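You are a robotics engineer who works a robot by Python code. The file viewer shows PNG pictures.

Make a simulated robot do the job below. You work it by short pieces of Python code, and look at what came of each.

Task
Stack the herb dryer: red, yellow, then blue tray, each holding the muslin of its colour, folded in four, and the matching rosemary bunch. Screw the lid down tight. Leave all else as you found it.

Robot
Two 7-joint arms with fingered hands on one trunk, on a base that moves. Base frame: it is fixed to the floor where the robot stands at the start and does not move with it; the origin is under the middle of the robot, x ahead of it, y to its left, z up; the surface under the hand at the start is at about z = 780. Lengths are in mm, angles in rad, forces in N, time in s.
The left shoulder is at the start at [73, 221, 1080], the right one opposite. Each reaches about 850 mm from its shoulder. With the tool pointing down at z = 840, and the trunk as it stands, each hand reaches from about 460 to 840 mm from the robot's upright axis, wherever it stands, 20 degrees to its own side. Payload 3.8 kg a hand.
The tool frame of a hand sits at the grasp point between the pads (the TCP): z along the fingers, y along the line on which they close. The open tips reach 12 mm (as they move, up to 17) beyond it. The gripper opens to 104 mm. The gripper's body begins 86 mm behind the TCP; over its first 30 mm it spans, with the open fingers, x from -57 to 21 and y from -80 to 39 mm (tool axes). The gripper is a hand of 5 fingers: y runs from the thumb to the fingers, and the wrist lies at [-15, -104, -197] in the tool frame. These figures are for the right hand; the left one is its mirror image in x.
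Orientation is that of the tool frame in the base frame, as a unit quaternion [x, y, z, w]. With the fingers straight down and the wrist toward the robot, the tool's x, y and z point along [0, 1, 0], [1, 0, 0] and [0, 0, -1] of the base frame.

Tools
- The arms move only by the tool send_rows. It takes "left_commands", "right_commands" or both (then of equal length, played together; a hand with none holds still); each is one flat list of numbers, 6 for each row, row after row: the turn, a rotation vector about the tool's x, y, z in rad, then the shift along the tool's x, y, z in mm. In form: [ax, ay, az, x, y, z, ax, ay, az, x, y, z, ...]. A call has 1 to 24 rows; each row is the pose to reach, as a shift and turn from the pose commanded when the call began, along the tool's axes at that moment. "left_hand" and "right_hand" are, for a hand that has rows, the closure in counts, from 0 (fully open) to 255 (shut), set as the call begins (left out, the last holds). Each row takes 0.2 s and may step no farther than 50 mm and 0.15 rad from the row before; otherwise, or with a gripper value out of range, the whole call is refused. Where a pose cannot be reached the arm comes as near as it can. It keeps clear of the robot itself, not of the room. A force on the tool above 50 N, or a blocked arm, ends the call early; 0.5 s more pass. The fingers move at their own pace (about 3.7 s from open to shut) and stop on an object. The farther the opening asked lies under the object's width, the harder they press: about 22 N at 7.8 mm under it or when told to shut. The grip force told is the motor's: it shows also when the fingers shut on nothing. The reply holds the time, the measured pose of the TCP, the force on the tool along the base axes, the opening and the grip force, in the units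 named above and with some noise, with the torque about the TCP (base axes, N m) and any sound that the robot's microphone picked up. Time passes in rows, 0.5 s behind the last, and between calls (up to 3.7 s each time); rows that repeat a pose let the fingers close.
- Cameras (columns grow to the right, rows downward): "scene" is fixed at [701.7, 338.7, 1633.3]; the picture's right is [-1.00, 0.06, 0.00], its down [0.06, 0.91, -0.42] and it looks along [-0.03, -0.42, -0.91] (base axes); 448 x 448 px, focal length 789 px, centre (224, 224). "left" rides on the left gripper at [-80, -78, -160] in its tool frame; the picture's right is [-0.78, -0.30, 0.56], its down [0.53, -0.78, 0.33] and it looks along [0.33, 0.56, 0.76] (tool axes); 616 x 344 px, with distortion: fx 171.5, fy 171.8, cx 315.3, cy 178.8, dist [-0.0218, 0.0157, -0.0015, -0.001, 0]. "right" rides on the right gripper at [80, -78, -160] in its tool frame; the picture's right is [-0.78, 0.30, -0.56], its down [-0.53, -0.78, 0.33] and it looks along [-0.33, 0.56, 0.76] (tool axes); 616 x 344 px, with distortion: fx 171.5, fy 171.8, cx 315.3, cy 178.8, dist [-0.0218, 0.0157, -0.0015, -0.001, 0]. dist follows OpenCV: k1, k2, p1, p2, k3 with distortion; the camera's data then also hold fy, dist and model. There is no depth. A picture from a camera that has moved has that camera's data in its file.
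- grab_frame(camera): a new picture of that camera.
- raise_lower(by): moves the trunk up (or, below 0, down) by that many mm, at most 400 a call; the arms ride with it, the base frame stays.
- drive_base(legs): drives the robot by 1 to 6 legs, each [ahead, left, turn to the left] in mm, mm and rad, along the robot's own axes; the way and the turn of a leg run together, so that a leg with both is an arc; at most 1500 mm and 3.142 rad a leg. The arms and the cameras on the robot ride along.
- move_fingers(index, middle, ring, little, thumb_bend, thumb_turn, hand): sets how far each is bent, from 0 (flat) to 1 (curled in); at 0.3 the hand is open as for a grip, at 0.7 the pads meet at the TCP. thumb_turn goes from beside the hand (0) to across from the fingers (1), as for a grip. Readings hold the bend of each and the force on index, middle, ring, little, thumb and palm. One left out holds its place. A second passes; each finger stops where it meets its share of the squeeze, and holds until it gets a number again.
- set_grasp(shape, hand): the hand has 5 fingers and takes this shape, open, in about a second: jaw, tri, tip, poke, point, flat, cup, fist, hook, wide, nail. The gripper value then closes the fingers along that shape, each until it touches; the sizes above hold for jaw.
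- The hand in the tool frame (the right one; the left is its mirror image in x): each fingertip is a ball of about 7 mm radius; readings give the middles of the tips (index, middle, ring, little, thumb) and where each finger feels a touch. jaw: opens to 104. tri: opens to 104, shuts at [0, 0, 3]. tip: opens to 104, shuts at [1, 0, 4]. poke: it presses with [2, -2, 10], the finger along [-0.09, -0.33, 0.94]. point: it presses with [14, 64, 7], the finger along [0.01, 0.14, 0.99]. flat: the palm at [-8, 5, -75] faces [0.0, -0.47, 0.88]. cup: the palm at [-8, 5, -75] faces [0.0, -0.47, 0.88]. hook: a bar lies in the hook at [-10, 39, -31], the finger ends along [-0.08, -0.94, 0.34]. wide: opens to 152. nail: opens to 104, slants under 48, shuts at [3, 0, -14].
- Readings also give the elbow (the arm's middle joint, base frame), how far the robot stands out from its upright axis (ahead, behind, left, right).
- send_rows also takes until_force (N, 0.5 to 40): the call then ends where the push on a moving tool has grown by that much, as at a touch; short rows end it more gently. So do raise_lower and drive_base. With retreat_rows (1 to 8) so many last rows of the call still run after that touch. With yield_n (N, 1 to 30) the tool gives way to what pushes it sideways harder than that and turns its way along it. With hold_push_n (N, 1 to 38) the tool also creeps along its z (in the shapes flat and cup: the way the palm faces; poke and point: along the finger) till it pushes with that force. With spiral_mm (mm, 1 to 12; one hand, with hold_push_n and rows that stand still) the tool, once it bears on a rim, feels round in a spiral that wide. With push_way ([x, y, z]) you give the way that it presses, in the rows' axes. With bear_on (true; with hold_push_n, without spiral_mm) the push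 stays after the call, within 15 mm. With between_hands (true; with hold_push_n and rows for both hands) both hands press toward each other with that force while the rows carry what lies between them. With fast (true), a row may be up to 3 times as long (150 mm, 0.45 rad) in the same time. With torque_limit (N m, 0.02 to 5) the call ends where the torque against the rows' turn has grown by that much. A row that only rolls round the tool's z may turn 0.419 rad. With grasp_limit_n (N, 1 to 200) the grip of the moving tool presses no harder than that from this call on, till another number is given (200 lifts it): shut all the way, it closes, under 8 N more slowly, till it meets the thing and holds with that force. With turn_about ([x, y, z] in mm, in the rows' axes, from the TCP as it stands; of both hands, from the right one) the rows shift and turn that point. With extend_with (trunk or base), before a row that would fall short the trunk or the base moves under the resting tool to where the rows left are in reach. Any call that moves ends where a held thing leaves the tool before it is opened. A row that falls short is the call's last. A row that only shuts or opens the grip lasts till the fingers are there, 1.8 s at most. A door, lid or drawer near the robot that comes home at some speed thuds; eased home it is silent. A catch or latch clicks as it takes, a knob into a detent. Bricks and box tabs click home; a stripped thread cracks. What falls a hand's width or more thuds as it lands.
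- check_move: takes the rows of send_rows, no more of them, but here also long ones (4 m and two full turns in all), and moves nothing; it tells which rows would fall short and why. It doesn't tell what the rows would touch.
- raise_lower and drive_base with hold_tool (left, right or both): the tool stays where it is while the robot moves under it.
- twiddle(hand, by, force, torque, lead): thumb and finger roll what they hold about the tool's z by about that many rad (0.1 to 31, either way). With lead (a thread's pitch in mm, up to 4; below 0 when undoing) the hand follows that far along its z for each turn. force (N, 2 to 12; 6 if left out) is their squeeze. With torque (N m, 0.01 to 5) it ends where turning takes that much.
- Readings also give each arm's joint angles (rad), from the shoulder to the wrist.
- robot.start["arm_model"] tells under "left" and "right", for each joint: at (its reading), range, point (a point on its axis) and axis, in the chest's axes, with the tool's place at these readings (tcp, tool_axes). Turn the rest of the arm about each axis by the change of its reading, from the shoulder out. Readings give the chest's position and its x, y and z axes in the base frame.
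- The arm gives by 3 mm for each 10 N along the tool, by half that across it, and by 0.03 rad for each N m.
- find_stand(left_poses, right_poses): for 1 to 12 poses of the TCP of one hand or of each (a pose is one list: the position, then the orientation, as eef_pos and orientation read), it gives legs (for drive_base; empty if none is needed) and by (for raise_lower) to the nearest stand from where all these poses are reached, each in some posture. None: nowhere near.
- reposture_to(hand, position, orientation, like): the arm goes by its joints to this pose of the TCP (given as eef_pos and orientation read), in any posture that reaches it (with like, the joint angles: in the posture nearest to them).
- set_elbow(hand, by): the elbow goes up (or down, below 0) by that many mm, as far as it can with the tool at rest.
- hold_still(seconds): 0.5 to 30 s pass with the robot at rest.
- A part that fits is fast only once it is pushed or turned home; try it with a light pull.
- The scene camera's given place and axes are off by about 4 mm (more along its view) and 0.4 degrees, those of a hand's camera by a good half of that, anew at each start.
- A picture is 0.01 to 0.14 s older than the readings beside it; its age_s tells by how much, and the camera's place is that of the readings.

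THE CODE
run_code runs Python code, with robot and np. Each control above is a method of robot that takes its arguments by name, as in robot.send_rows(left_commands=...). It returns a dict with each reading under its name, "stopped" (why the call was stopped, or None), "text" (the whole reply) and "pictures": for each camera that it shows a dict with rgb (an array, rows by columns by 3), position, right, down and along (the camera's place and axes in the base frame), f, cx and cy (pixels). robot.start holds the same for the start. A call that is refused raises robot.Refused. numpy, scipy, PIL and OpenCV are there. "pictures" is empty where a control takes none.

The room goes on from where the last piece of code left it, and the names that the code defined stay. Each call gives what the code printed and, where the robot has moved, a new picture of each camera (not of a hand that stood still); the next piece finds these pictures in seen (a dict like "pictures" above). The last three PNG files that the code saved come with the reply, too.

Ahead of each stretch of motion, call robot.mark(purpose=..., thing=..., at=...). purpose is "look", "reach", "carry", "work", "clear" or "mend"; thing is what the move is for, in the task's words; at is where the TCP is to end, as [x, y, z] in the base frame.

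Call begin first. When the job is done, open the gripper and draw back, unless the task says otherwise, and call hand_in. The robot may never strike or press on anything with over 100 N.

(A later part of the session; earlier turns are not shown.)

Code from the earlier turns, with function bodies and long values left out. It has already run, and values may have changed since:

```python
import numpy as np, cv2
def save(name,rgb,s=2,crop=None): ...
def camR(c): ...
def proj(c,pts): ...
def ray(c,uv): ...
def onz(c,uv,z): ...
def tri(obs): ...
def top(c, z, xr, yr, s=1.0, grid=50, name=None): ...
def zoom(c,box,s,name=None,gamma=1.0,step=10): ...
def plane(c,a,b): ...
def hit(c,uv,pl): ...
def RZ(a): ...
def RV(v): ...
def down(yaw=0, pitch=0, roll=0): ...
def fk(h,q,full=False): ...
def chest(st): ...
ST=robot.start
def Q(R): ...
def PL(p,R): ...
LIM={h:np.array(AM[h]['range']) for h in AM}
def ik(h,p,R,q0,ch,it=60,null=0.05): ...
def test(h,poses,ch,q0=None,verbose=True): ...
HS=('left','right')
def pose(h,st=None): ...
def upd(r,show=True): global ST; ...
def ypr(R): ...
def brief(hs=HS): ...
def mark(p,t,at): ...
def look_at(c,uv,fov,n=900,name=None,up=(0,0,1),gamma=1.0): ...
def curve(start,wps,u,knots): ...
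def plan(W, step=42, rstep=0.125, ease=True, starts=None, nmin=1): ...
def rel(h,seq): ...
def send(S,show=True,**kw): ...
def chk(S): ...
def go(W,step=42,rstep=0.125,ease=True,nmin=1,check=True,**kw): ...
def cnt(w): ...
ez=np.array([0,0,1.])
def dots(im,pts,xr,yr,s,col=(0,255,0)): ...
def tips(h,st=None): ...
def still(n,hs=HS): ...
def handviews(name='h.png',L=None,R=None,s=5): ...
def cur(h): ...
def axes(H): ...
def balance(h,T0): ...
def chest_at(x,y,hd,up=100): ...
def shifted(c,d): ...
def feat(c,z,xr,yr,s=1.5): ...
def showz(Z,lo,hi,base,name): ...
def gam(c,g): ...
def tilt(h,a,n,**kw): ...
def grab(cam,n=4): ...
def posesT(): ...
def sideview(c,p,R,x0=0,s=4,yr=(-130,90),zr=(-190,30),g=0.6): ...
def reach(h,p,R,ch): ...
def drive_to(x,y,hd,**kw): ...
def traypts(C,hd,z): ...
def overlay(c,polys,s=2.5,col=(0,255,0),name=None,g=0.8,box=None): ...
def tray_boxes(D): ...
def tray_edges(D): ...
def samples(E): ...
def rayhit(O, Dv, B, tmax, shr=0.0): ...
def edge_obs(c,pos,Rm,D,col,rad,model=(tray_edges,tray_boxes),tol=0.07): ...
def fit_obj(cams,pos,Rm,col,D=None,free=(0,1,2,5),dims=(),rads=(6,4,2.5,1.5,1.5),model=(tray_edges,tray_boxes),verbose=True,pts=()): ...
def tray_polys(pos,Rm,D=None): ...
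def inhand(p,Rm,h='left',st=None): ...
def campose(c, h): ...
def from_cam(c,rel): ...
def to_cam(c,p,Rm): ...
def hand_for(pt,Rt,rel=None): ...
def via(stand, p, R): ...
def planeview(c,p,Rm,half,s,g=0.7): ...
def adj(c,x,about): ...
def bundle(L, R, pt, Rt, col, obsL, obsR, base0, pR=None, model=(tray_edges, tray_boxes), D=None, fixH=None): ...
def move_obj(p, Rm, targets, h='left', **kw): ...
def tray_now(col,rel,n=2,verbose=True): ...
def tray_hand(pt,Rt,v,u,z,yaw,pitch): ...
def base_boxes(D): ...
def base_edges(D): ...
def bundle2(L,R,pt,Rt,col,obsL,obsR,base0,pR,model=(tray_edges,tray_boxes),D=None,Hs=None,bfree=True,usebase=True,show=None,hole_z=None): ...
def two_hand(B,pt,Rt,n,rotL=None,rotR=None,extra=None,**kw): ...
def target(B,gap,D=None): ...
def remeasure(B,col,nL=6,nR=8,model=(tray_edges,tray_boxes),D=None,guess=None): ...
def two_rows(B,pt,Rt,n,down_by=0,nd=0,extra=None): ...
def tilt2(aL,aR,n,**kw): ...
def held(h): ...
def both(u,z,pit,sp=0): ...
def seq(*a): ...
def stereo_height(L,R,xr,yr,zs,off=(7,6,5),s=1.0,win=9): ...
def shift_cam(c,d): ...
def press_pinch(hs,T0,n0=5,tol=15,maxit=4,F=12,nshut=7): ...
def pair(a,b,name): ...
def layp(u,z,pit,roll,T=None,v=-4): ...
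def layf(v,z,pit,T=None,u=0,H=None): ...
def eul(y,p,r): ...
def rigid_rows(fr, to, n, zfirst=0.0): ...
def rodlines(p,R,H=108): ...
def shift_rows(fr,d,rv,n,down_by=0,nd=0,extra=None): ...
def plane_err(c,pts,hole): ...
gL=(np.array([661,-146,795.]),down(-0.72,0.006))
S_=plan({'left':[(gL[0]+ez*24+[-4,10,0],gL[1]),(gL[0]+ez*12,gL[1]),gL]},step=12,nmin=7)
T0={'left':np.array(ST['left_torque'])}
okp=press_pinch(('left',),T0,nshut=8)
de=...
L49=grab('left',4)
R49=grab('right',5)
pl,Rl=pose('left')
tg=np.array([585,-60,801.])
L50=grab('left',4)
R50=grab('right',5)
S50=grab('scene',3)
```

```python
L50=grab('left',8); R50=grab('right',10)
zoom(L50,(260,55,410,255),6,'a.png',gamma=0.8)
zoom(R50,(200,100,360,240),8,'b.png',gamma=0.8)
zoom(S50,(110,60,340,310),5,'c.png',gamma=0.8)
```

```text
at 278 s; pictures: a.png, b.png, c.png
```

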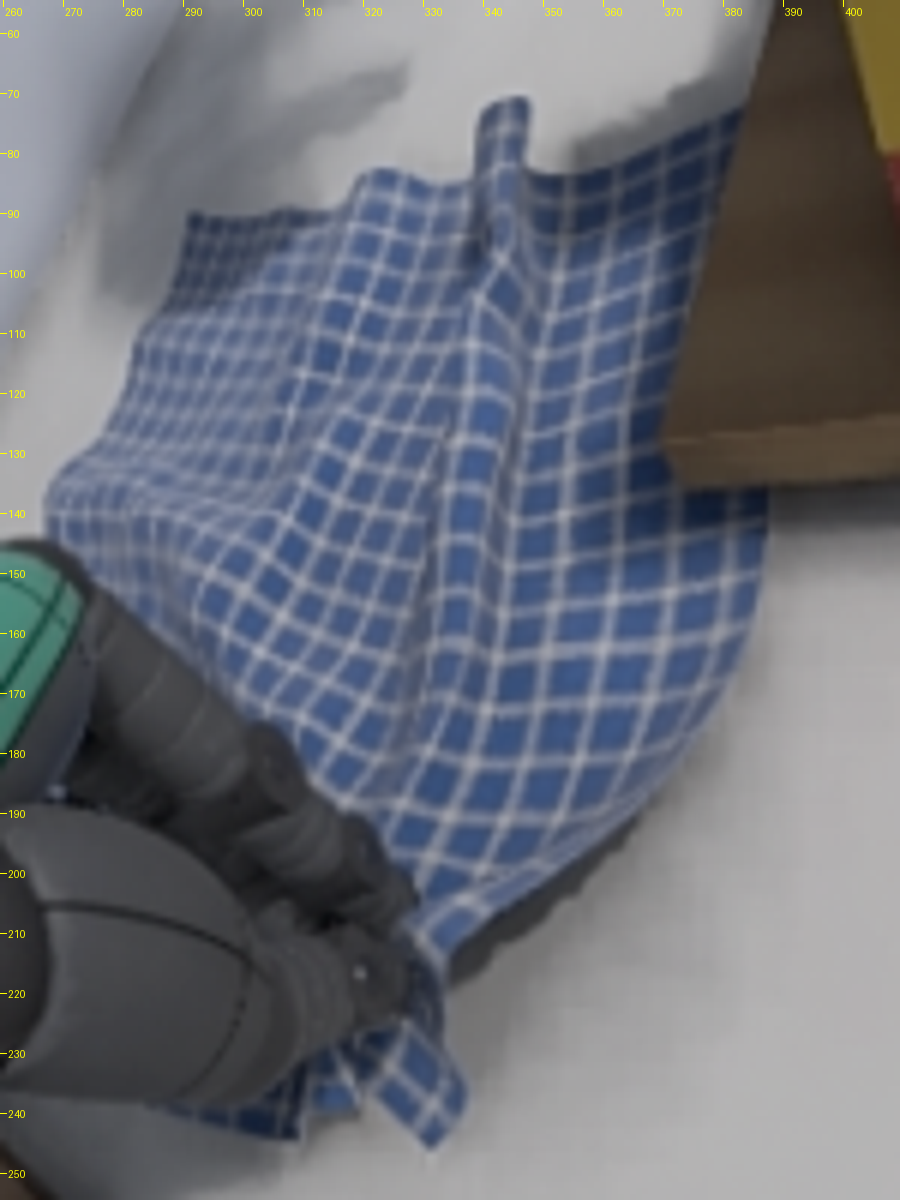

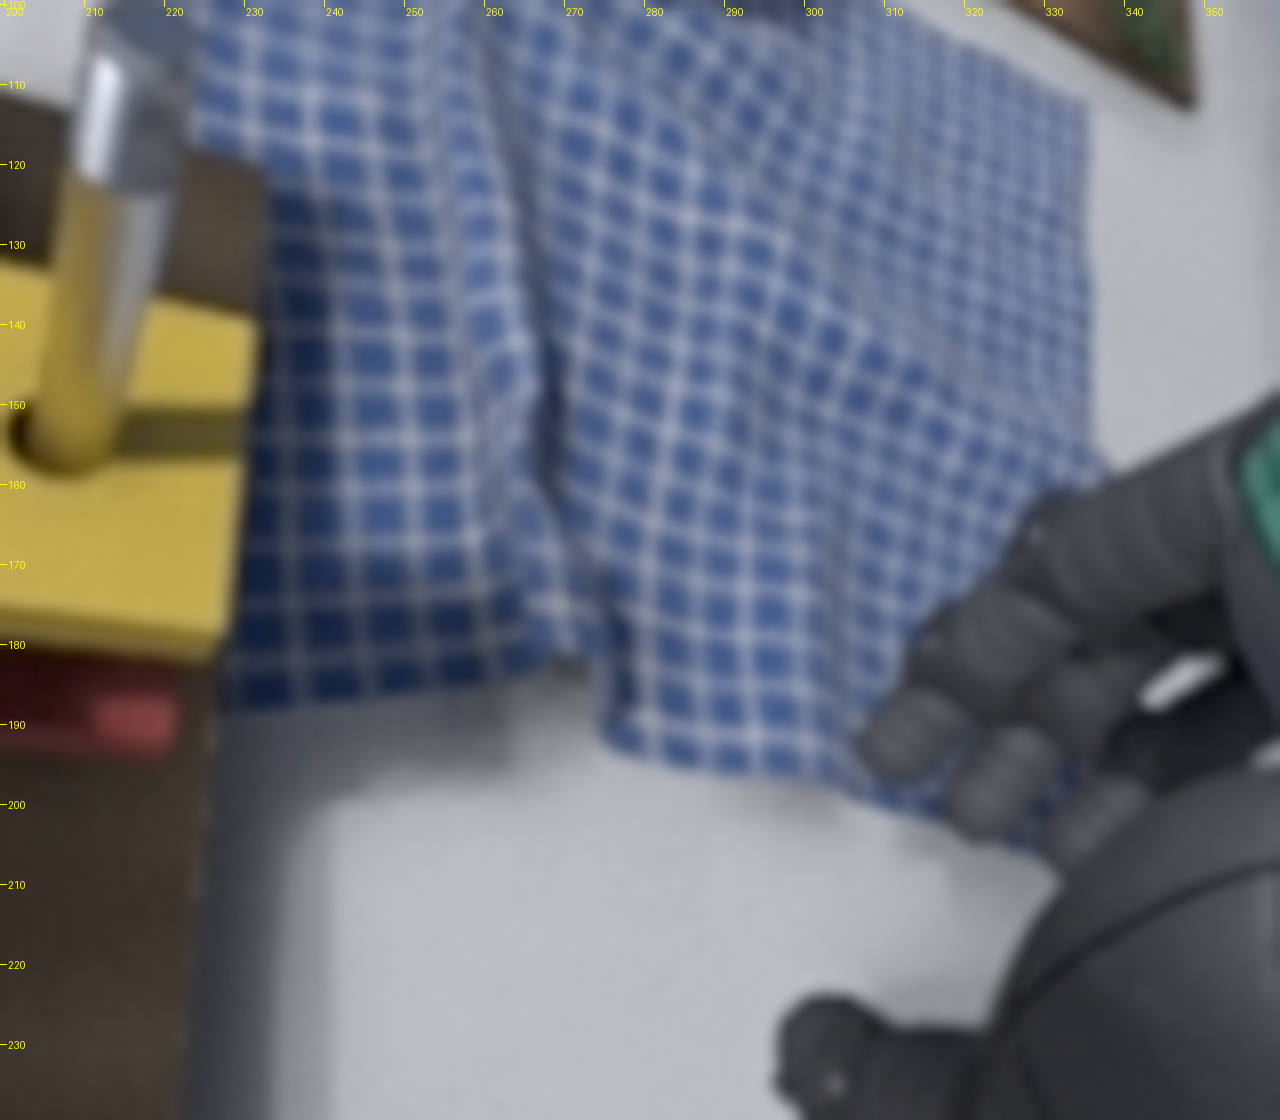

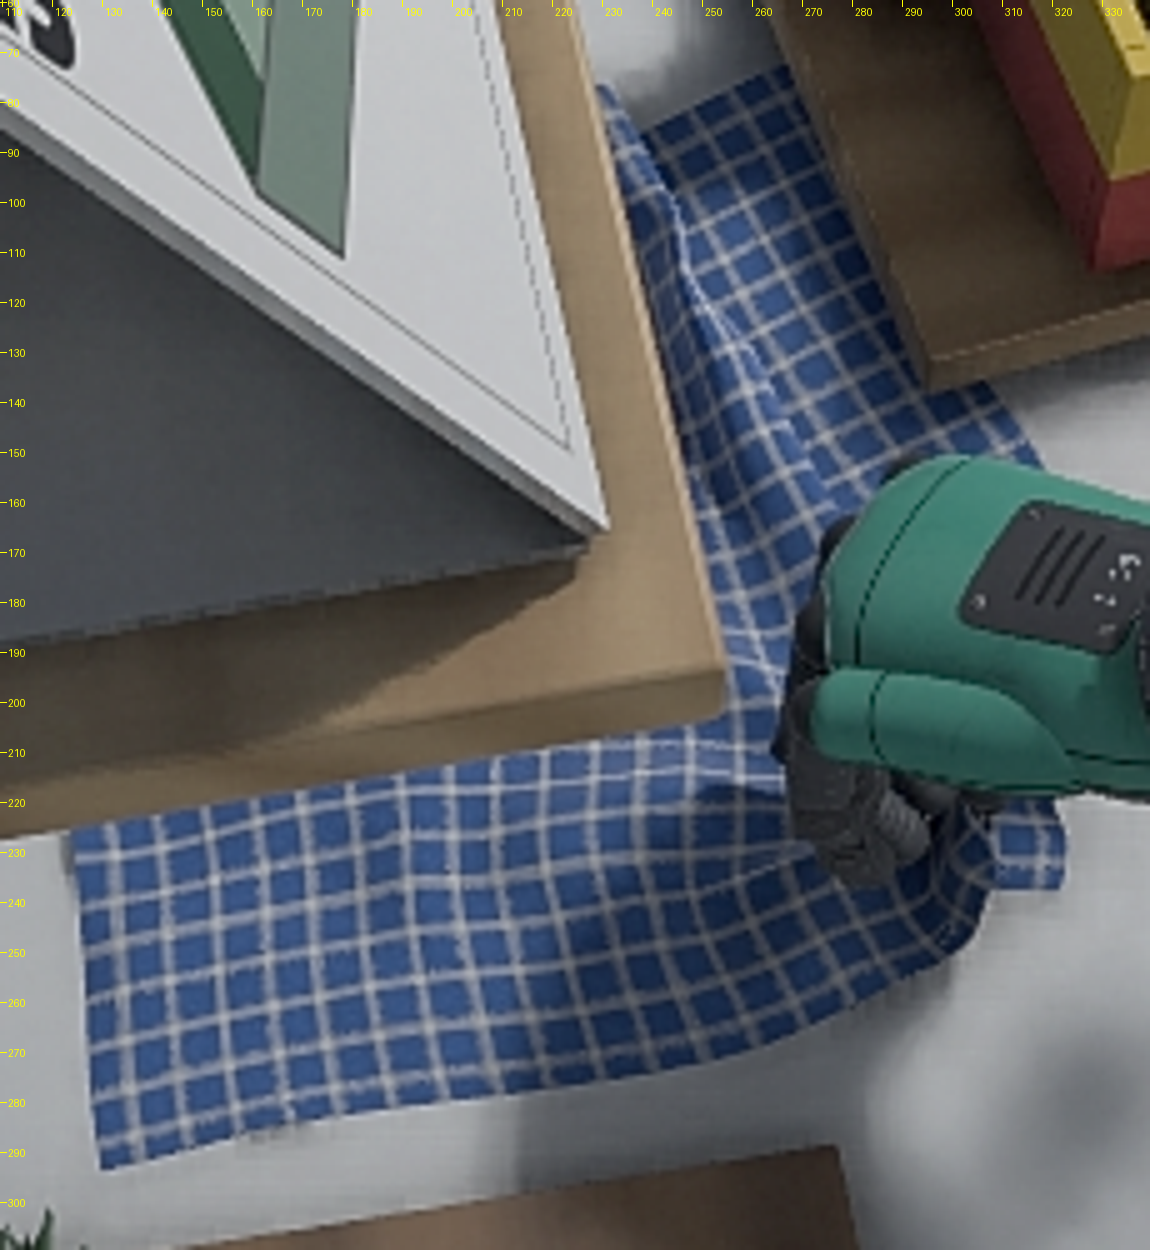

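```python
SF=(-112,30,0.1)
fin=(np.array([292,172,803.]),down(-0.55,0.12))
v_=via(SF,fin[0]+[25,-15,22],fin[1]); print(v_[0].round(),ypr(v_[1]))
ch=chest(ST)
W={'left':[(np.array([555,-10,835.]),down(-0.58,0.06)),(np.array([515,22,850.]),down(-0.5,0.08)),(np.array([470,35,850.]),down(-0.45,0.1))],
   'right':[(np.array([690,-312,925.]),down(1.3,0.03)),(np.array([655,-325,980.]),down(1.1,0.08)),(np.array([600,-290,1010.]),down(0.8,0.1))]}
print(test('left',W['left'],ch))
mark('carry','blue muslin',fin[0])
r=go(W,step=26,until_force=5)
print(held('left'))
L51=grab('left',3); R51=grab('right',3); S51=grab('scene',2)
pair(top(S51,782,(380,860),(-300,220),1.5,grid=50),top(R51,787,(380,860),(-300,220),1.5,grid=50),'a.png')
```

```text
[480. -20. 825.] [-0.449  0.12   0.   ]
left [555. -10. 835.] err 0.0 margin 0.72 [ 1.51  0.81 -1.85  1.77  1.08 -0.54  0.43] elbow [ 235.  267. 1147.]
left [515.  22. 850.] err 0.0 margin 0.54 [ 1.51  1.01 -1.84  1.97  0.92 -0.57  0.59] elbow [ 187.  298. 1154.]
left [470.  35. 850.] err 0.0 margin 0.36 [ 1.45  1.17 -1.84  2.15  0.73 -0.59  0.73] elbow [ 143.  315. 1153.]
0.36428752435435685
check: every row is in reach
t 286.3 stopped: None base [66.4, -189.1, 0.201]
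  l [470.2  35.5 850.2] [-0.454  0.098  0.005] F [-0.2, 0.7, 0.2] T [-0.08, -0.01, -0.06] w 0.0 g 21.9 [0.1, 0.1, 0.1, 0.1, 0.1, 0.0] el [142.1, 315.0, 1150.0]
  r [ 600.5 -290.2 1010.1] [0.805 0.098 0.003] F [-0.5, 0.0, 0.1] T [0.0, -0.07, -0.03] w 29.9 g 0.0 [0.0, 0.1, 0.0, 0.0, 0.0, 0.1] el [313.0, -619.8, 1098.1]
  >> left joints allow a turn about the tool's z of: [0.175, -2.443]
  >> right joints allow a turn about the tool's z of: [2.793, -3.142]
True
at 287 s; pictures: scene, right, left, a.png
```

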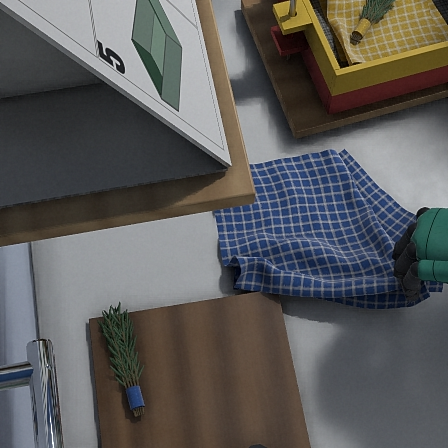

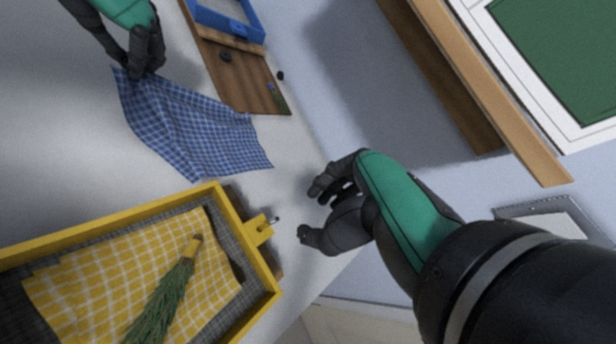

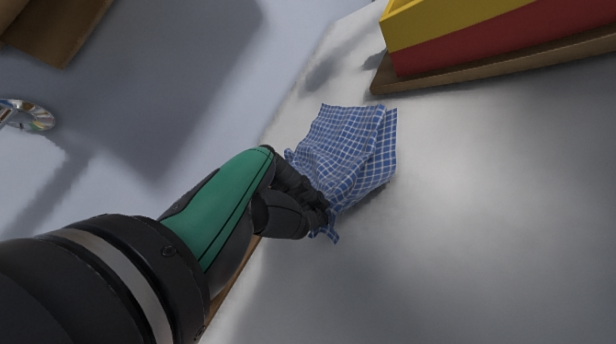

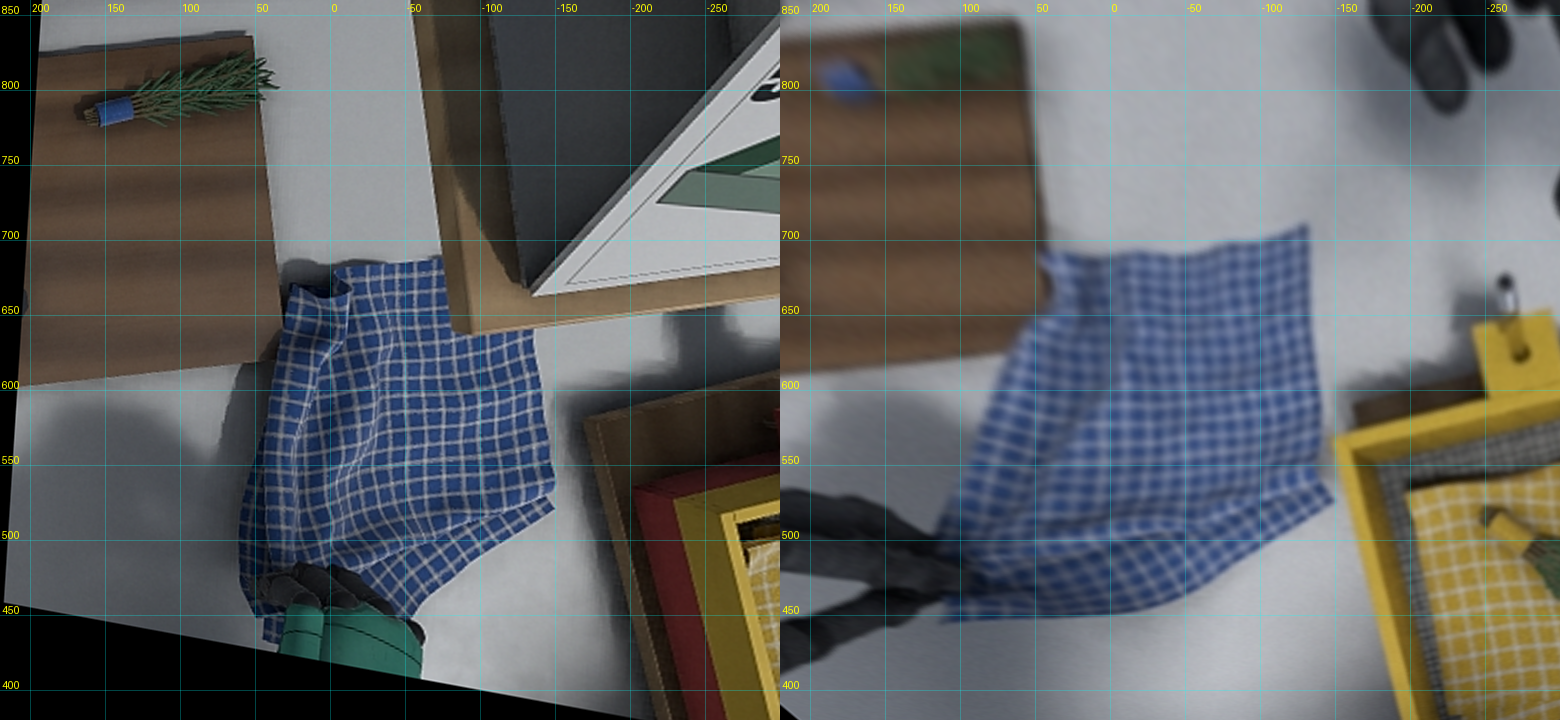

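```python
mark('carry','blue muslin',[300,215,803])
r=drive_to(-112,30,0.1)
print(held('left'))
pl,Rl=pose('left'); pr,Rr=pose('right')
r=go({'left':[(np.array([296,228,803.]),down(-0.55,0.1))],'right':[(np.array([400,-40,930.]),down(0.5,0.1))]},step=24)
L52=grab('left',4); R52=grab('right',5)
pair(top(L52,782,(200,620),(-80,340),1.8,grid=50),top(R52,787,(200,620),(-80,340),1.8,grid=50),'a.png')
```

```text
t 289.4 stopped: None base [-112.9, 36.0, 0.087]
  l [313.8 214.7 850.6] [-0.558  0.108 -0.   ] F [-0.4, 0.4, 0.2] T [-0.04, -0.02, -0.02] w 0.0 g 21.9 [0.1, 0.1, 0.0, 0.0, 0.0, 0.1] el [14.0, 527.0, 1150.0]
  r [ 409.9 -123.  1010.7] [0.701 0.098 0.002] F [-0.7, 0.1, 0.4] T [-0.03, -0.08, -0.04] w 29.9 g 0.1 [0.0, 0.0, 0.0, 0.0, 0.0, 0.1] el [89.9, -421.8, 1098.0]
True
check: every row is in reach
t 290.9 stopped: None base [-112.7, 35.9, 0.087]
  l [296.5 227.7 802.7] [-0.55   0.098 -0.005] F [-0.2, 0.0, 0.6] T [0.04, 0.01, 0.0] w 0.0 g 21.3 [0.1, 0.1, 0.1, 0.0, 0.1, 0.0] el [4.1, 528.2, 1134.2]
  r [400.6 -40.9 929.5] [0.503 0.097 0.004] F [-0.2, 0.3, 0.2] T [-0.03, -0.03, -0.02] w 29.9 g 0.0 [0.0, 0.1, 0.0, 0.0, 0.1, 0.0] el [112.0, -374.1, 1040.9]
  >> left joints allow a turn about the tool's z of: [0.175, -2.443]
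  >> right joints allow a turn about the tool's z of: [1.222, -3.491]
at 291 s; pictures: scene, right, left, a.png
```

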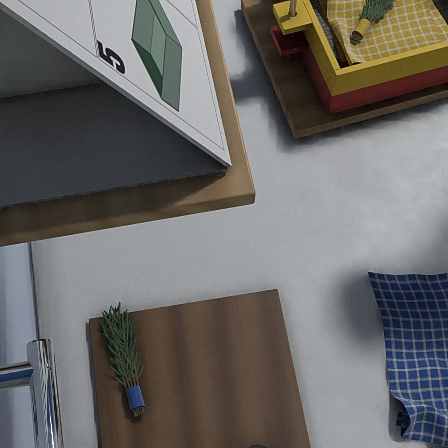

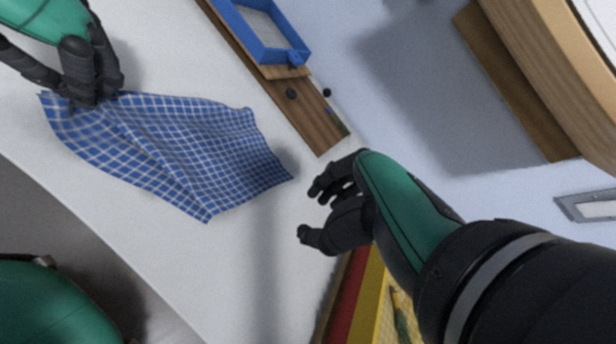

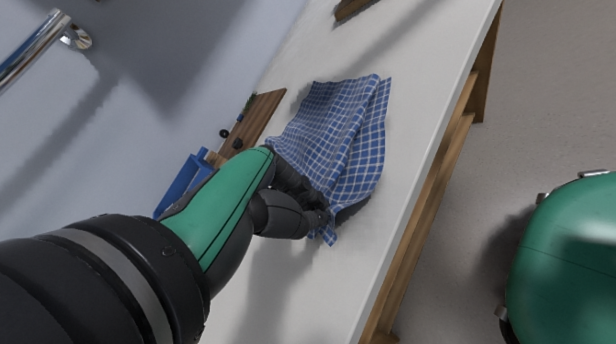

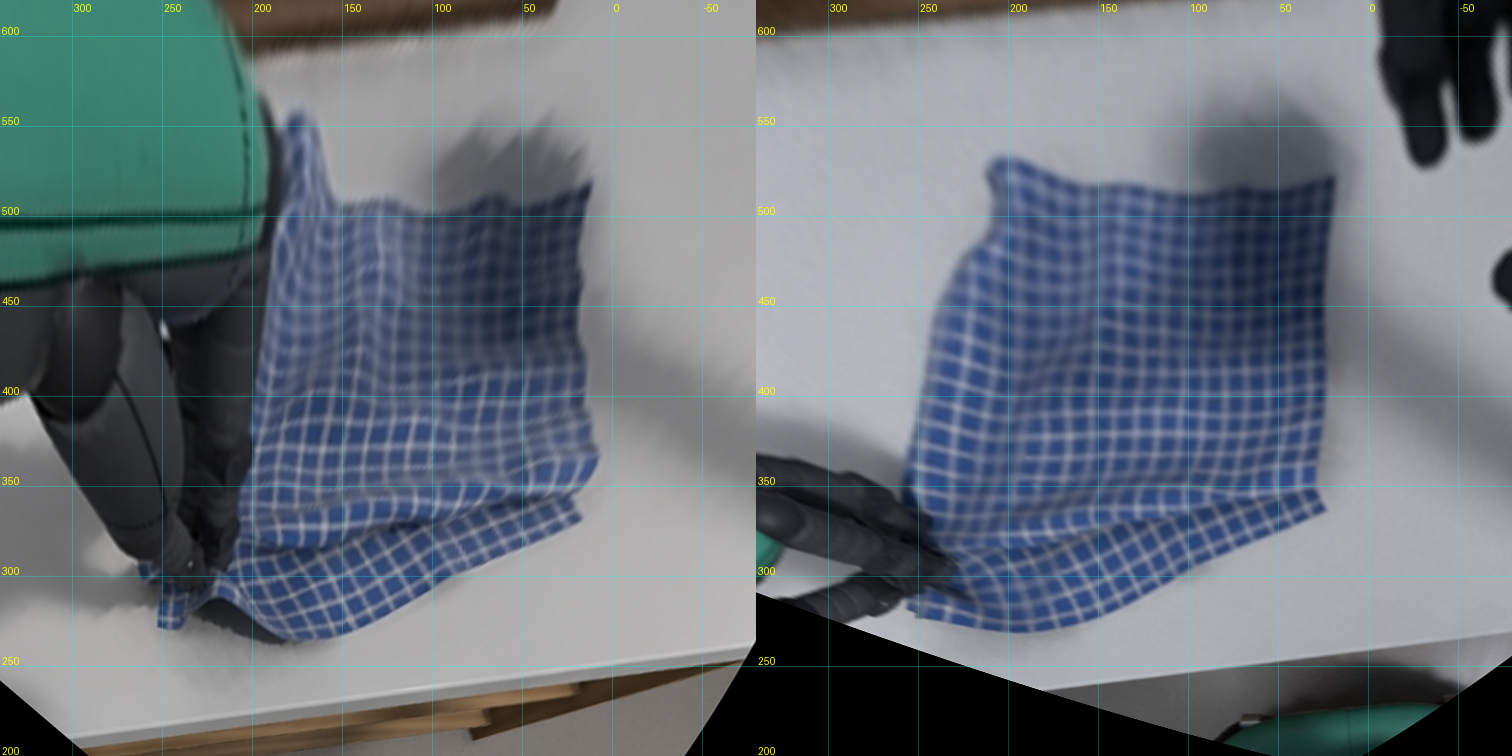

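```python
pl,Rl=pose('left')
mark('clear','blue muslin',[400,275,900])
S_=plan({'left':[(pl+ez*30+[0,4,0],Rl),(np.array([345,262,880.]),down(-0.35,0.1)),(np.array([400,285,905.]),down(-0.2,0.08))]},step=30)
S_['left']=[(pl,Rl)]*4+S_['left']
r=send(S_,left_hand=cnt(34))
L53=grab('left',5); R53=grab('right',5); S53=grab('scene',3)
pair(top(L53,782,(200,620),(-60,360),1.8,grid=50),top(R53,787,(200,620),(-60,360),1.8,grid=50),'a.png')
```

```text
t 294.4 stopped: None base [-112.7, 35.9, 0.087]
  l [399.8 284.9 906.5] [-0.201  0.082  0.003] F [-0.1, 0.1, 0.1] T [-0.02, -0.02, -0.01] w 33.4 g 0.1 [0.0, 0.0, 0.1, 0.1, 0.1, 0.1] el [31.0, 521.1, 1164.0]
  >> left joints allow a turn about the tool's z of: [3.316, -2.443]
at 294 s; pictures: scene, left, a.png
```

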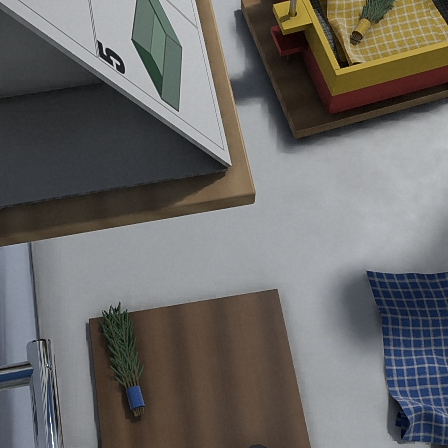

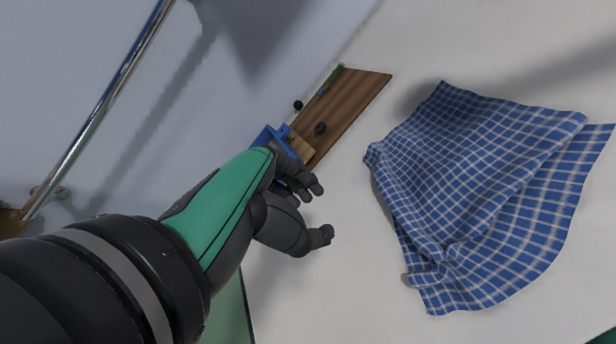

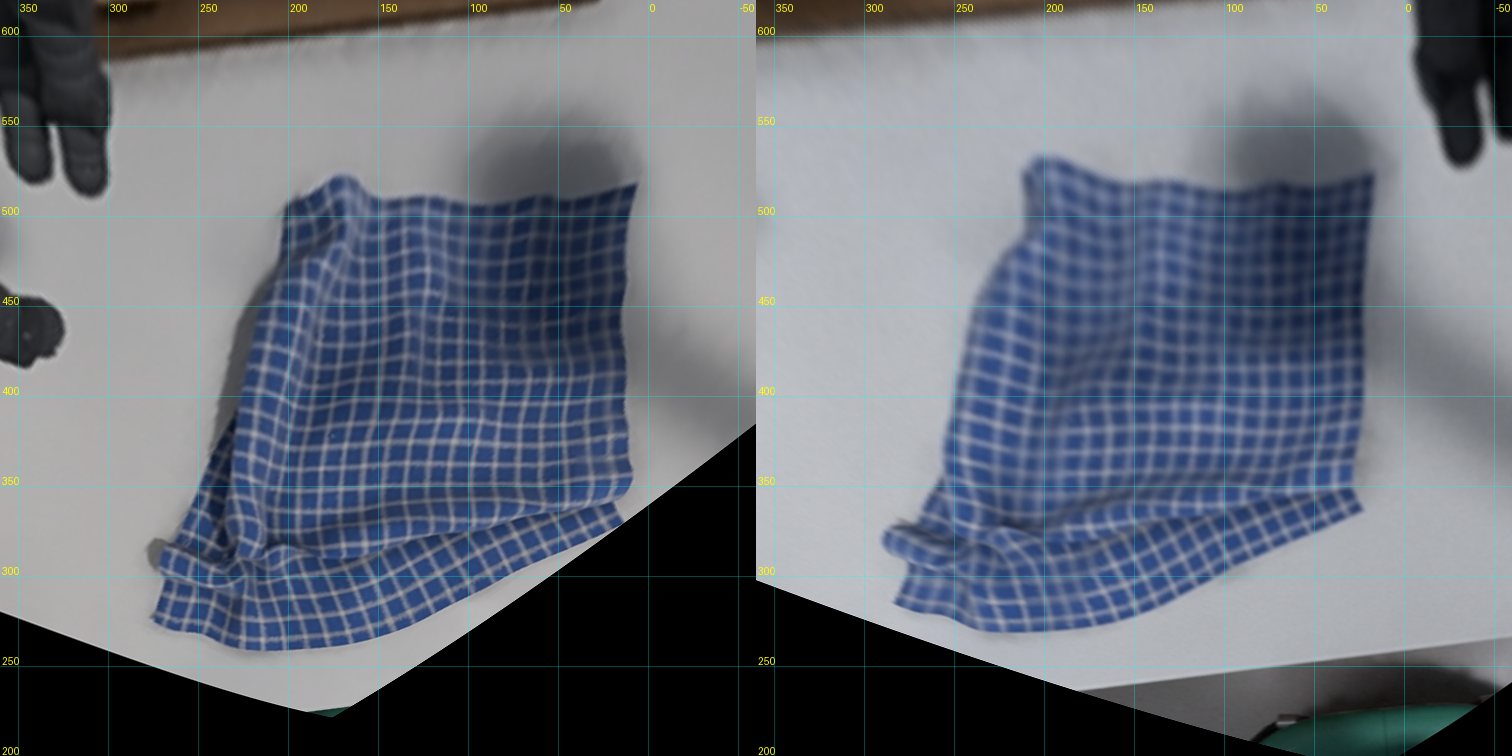

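```python
HB=0.1; bu,bv=axes(HB)
zoom(L53,(350,60,616,330),4.5,'a.png',gamma=0.85)
PR=[(np.array([305,42,830.]),down(0.35,-0.06)),(np.array([305,42,795.]),down(0.35,-0.06)),(np.array([252,25,795.]),down(0.3,-0.06)),(np.array([312,35,795.]),down(0.7,0)),(np.array([300,30,1065.]),down(0.6,0.05)),(np.array([540,50,850.]),down(0.6,-0.05)),(np.array([372,35,805.]),down(0.6,0.2))]
PLf=[(np.array([258,250,830.]),down(-0.1,-0.06)),(np.array([258,250,790.]),down(-0.1,-0.06)),(np.array([234,260,790.]),down(-0.1,-0.06)),(np.array([285,254,790.]),down(-0.5,0)),(np.array([280,245,1060.]),down(-0.4,0.05)),(np.array([520,265,845.]),down(-0.4,-0.05)),(np.array([350,250,800.]),down(-0.4,0.2))]
for st_ in[(-112.7,36,0.087),(-160,60,0.087),(-200,80,0.087)]:
    ch=chest_at(*st_,100); print(st_)
    test('right',PR,ch); test('left',PLf,ch)
print(LIM['left'].round(2),ST['left_joint angles'],ST['right_joint angles'])
```

```text
(-112.7, 36, 0.087)
right [305.  42. 830.] err 0.0 margin 0.43 [ 0.66  0.58 -1.05  2.08  0.33 -1.43  0.89] elbow [ 105. -306.  979.]
right [305.  42. 795.] err 0.0 margin 0.50 [ 0.62  0.58 -1.08  2.01  0.28 -1.34  0.9 ] elbow [  96. -306.  973.]
right [252.  25. 795.] err 0.0 margin 0.32 [ 0.52  0.66 -1.11  2.19  0.17 -1.41  1.02] elbow [  69. -329.  970.]
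right [312.  35. 795.] err 0.0 margin 0.50 [ 0.68  0.72 -1.11  2.01  0.5  -1.05  0.57] elbow [  99. -341.  999.]
right [ 300.   30. 1065.] err 0.1 margin 0.21 [ 1.2   0.71 -0.89  2.3   0.99 -1.61  0.79] elbow [ 178. -334. 1101.]
right [540.  50. 850.] err 0.0 margin 0.68 [ 1.17  0.28 -1.09  1.03  0.92 -0.99  0.14] elbow [ 207. -213. 1064.]
right [372.  35. 805.] err 0.0 margin 0.59 [ 0.7   0.73 -1.12  1.93  0.32 -0.85  0.73] elbow [ 103. -343. 1004.]
left [258. 250. 830.] err 0.0 margin 0.20 [ 1.33  1.23 -1.78  2.31  0.54 -1.    1.23] elbow [  -2.  534. 1142.]
left [258. 250. 790.] err 0.0 margin 0.29 [ 1.25  1.18 -1.82  2.23  0.42 -0.94  1.29] elbow [   7.  528. 1128.]
left [234. 260. 790.] err 0.0 margin 0.22 [ 1.23  1.26 -1.84  2.3   0.37 -0.93  1.31] elbow [ -15.  536. 1133.]
left [285. 254. 790.] err 0.0 margin 0.42 [ 1.37  1.2  -1.9   2.09  0.66 -0.57  0.76] elbow [   4.  532. 1142.]
left [ 280.  245. 1060.] err 0.1 margin 0.13 [ 1.9   1.38 -1.59  2.39  1.38 -1.09  0.6 ] elbow [ -37.  547. 1209.]
left [520. 265. 845.] err 0.0 margin 0.82 [ 1.51  0.61 -1.75  1.13  1.52 -0.68  0.07] elbow [ 144.  425. 1144.]
left [350. 250. 800.] err 0.0 margin 0.54 [ 1.21  1.14 -1.72  1.98  0.34 -0.48  1.06] elbow [  14.  523. 1121.]
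(-160, 60, 0.087)
right [305.  42. 830.] err 0.0 margin 0.54 [ 0.7   0.61 -0.99  1.97  0.43 -1.34  0.8 ] elbow [  66. -290.  991.]
right [305.  42. 795.] err 0.0 margin 0.61 [ 0.66  0.6  -1.02  1.9   0.38 -1.26  0.8 ] elbow [  58. -288.  983.]
right [252.  25. 795.] err 0.0 margin 0.41 [ 0.55  0.7  -1.03  2.1   0.29 -1.32  0.93] elbow [  30. -315.  982.]
right [312.  35. 795.] err 0.0 margin 0.63 [ 0.72  0.73 -1.06  1.88  0.63 -0.98  0.43] elbow [  60. -318. 1007.]
right [ 300.   30. 1065.] err 0.0 margin 0.34 [ 1.12  0.71 -0.78  2.17  0.99 -1.58  0.61] elbow [ 122. -313. 1087.]
right [540.  50. 850.] err 0.0 margin 0.53 [ 1.24  0.13 -0.95  0.64  0.97 -0.94 -0.15] elbow [ 170. -146. 1084.]
right [372.  35. 805.] err 0.0 margin 0.73 [ 0.67  0.69 -0.97  1.79  0.48 -0.79  0.5 ] elbow [  55. -311.  996.]
left [258. 250. 830.] err 0.0 margin 0.36 [ 1.36  1.06 -1.75  2.16  0.62 -1.02  1.22] elbow [  -4.  537. 1134.]
left [258. 250. 790.] err 0.0 margin 0.44 [ 1.29  1.01 -1.78  2.08  0.52 -0.96  1.27] elbow [   1.  529. 1118.]
left [234. 260. 790.] err 0.0 margin 0.36 [ 1.27  1.09 -1.8   2.16  0.47 -0.96  1.28] elbow [ -18.  541. 1122.]
left [285. 254. 790.] err 0.0 margin 0.57 [ 1.4   1.04 -1.88  1.94  0.75 -0.58  0.74] elbow [   2.  534. 1135.]
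left [ 280.  245. 1060.] err 0.0 margin 0.29 [ 1.91  1.18 -1.62  2.22  1.35 -1.07  0.65] elbow [ -31.  554. 1221.]
left [520. 265. 845.] err 0.0 margin 0.71 [ 1.47  0.36 -1.67  0.75  1.64 -0.72 -0.14] elbow [ 127.  383. 1130.]
left [350. 250. 800.] err 0.0 margin 0.69 [ 1.27  0.98 -1.73  1.82  0.45 -0.49  1.01] elbow [   9.  523. 1113.]
(-200, 80, 0.087)
right [305.  42. 830.] err 0.0 margin 0.66 [ 0.75  0.62 -0.95  1.85  0.51 -1.27  0.7 ] elbow [  35. -272. 1000.]
right [305.  42. 795.] err 0.0 margin 0.72 [ 0.71  0.61 -0.98  1.79  0.46 -1.19  0.71] elbow [  28. -269.  991.]
right [252.  25. 795.] err 0.0 margin 0.51 [ 0.59  0.72 -0.98  2.    0.38 -1.25  0.85] elbow [  -2. -299.  990.]
right [312.  35. 795.] err 0.0 margin 0.76 [ 0.76  0.71 -1.02  1.75  0.74 -0.94  0.3 ] elbow [  29. -294. 1012.]
right [ 300.   30. 1065.] err 0.0 margin 0.47 [ 1.15  0.74 -0.77  2.04  1.03 -1.5   0.5 ] elbow [  81. -300. 1094.]
right [540.  50. 850.] err 27.7 margin 0.01 [ 1.42 -0.1  -0.96  0.04  1.2  -0.81 -0.52] elbow [ 135.  -61. 1136.]
right [372.  35. 805.] err 1731.5 margin 0.00 [ 2.97 -0.4  -0.59  0.03  1.56 -2.01 -3.  ] elbow [-108.   -4. 1449.]
left [258. 250. 830.] err 0.0 margin 0.51 [ 1.38  0.92 -1.72  2.01  0.68 -1.02  1.19] elbow [ -11.  534. 1129.]
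left [258. 250. 790.] err 0.0 margin 0.58 [ 1.31  0.88 -1.76  1.93  0.59 -0.95  1.23] elbow [  -7.  526. 1112.]
left [234. 260. 790.] err 0.0 margin 0.49 [ 1.3   0.96 -1.77  2.02  0.55 -0.96  1.26] elbow [ -25.  540. 1115.]
left [285. 254. 790.] err 0.0 margin 0.71 [ 1.42  0.9  -1.86  1.8   0.85 -0.58  0.7 ] elbow [  -5.  530. 1131.]
left [ 280.  245. 1060.] err 0.0 margin 0.44 [ 1.89  1.03 -1.63  2.07  1.34 -1.05  0.65] elbow [ -32.  553. 1227.]
left [520. 265. 845.] err 22.4 margin 0.04 [ 1.42 -0.03 -1.5   0.07  1.78 -0.8  -0.53] elbow [ 103.  291. 1121.]
left [350. 250. 800.] err 1778.2 margin 0.00 [ 2.97 -0.4  -1.48  0.03  1.76 -2.01 -3.  ] elbow [-103.  169. 1439.]
[[-1.15  2.97]
 [-0.4   2.57]
 [-2.57  2.57]
 [ 0.03  2.51]
 [-2.86  2.86]
 [-2.01  2.01]
 [-3.    3.  ]] [1.51, 1.129, -1.672, 1.958, 0.897, -0.794, 0.81] [0.771, 0.852, -0.792, 2.077, 0.728, -1.189, 0.546]
at 294 s; pictures: a.png
```

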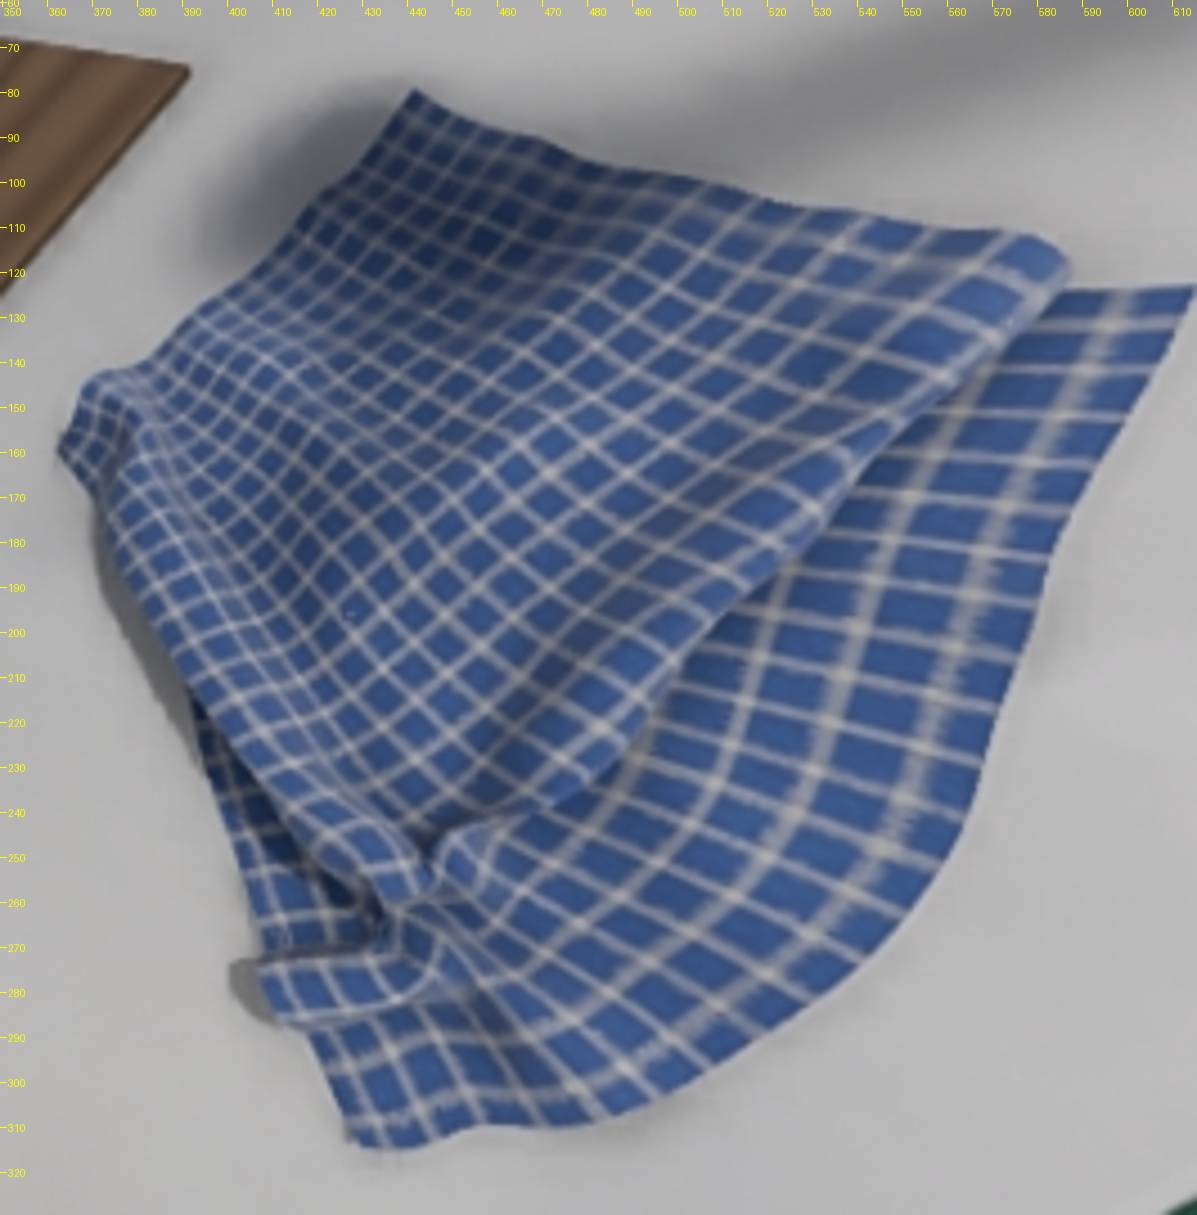

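```python
sR=(np.array([299.5,74,801.]),down(0.43,-0.06)); sL=(np.array([257,243,796.]),down(0.0,-0.06))
mark('reach','blue muslin',sR[0])
r=go({'left':[(sL[0]+[25,8,50],down(-0.05,-0.03)),sL],'right':[(sR[0]+[15,-15,55],sR[1]),sR]},step=32,right_hand=cnt(33))
if r is not None:
    r=send(still(4),hold_push_n=4)
    if min(ST[h+'_wrist_force'][2] for h in HS)<2.5: r=send(still(3),hold_push_n=4)
    pl,Rl=pose('left'); pr,Rr=pose('right')
    dL=np.array([-0.85,0.5,0])*26; dR=np.array([-0.96,-0.28,0])*46
    mark('work','blue muslin',pr+dR)
    ts=np.array([0.08,0.22,0.4,0.58,0.76,0.92,1.0])
    r=send({'left':[(pl+dL*t,Rl) for t in ts],'right':[(pr+dR*t,Rr) for t in ts]},hold_push_n=4)
L54=grab('left',4); R54=grab('right',4)
pair(top(L54,782,(180,620),(-60,360),1.8,grid=50),top(R54,787,(180,620),(-60,360),1.8,grid=50),'a.png')
```

```text
check: every row is in reach
t 296.4 stopped: None base [-112.7, 35.9, 0.087]
  l [256.8 242.9 795. ] [ 0.    -0.059  0.   ] F [-0.3, 0.3, 0.6] T [-0.03, -0.01, -0.02] w 33.4 g 0.0 [0.0, 0.1, 0.1, 0.0, 0.0, 0.0] el [13.1, 522.1, 1124.0]
  r [300.1  73.9 799.6] [ 0.429 -0.058 -0.009] F [-0.4, 0.2, -0.1] T [-0.02, -0.06, -0.02] w 31.6 g 0.0 [0.0, 0.1, 0.0, 0.0, 0.0, 0.0] el [112.9, -286.1, 970.8]
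  >> left joints allow a turn about the tool's z of: [0.698, -1.92]
  >> right joints allow a turn about the tool's z of: [1.047, -3.665]
t 297.5 stopped: None base [-112.7, 35.8, 0.087]
  l [256.4 242.8 791.3] [ 0.    -0.059  0.   ] F [-0.3, 0.6, 1.8] T [-0.08, -0.09, -0.03] w 33.4 g 0.0 [0.1, 0.1, 0.0, 0.1, 0.1, 0.1] el [14.1, 522.0, 1121.9]
  r [300.1  74.7 796.9] [ 0.429 -0.055 -0.007] F [0.4, -0.4, 4.3] T [0.03, -0.11, -0.03] w 31.8 g 0.1 [0.0, 0.1, 0.0, 0.0, 0.0, 0.0] el [111.0, -286.0, 970.0]
  >> left joints allow a turn about the tool's z of: [0.698, -1.92]
  >> right joints allow a turn about the tool's z of: [1.047, -3.665]
t 298.6 stopped: None base [-112.7, 35.9, 0.087]
  l [256.7 242.5 790.6] [ 0.    -0.057  0.   ] F [0.1, 0.8, 4.4] T [-0.08, -0.08, -0.03] w 34.4 g 0.1 [0.1, 0.0, 0.0, 0.1, 0.1, 0.0] el [14.0, 521.0, 1122.0]
  r [300.1  74.6 797.2] [ 0.429 -0.052 -0.   ] F [0.1, -0.1, 4.1] T [0.07, -0.12, -0.02] w 31.2 g 0.1 [0.0, 0.0, 0.0, 0.0, 0.1, 0.0] el [110.8, -287.0, 969.9]
  >> left joints allow a turn about the tool's z of: [0.698, -1.92]
  >> right joints allow a turn about the tool's z of: [1.047, -3.665]
t 300.5 stopped: None base [-112.7, 35.9, 0.087]
  l [234.8 253.9 791.3] [-0.003 -0.055 -0.004] F [0.8, -0.9, 3.5] T [-0.12, -0.07, -0.08] w 34.1 g 0.0 [0.0, 0.0, 0.0, 0.1, 0.0, 0.0] el [-8.0, 531.0, 1128.1]
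  r [255.2  62.1 797.1] [ 0.432 -0.055  0.   ] F [0.4, 1.8, 2.7] T [0.05, -0.1, 0.01] w 32.0 g 0.1 [0.0, 0.0, 0.1, 0.0, 0.1, 0.1] el [90.1, -306.0, 966.1]
  >> left joints allow a turn about the tool's z of: [0.698, -1.745]
  >> right joints allow a turn about the tool's z of: [1.222, -4.014]
at 301 s; pictures: scene, right, left, a.png
```

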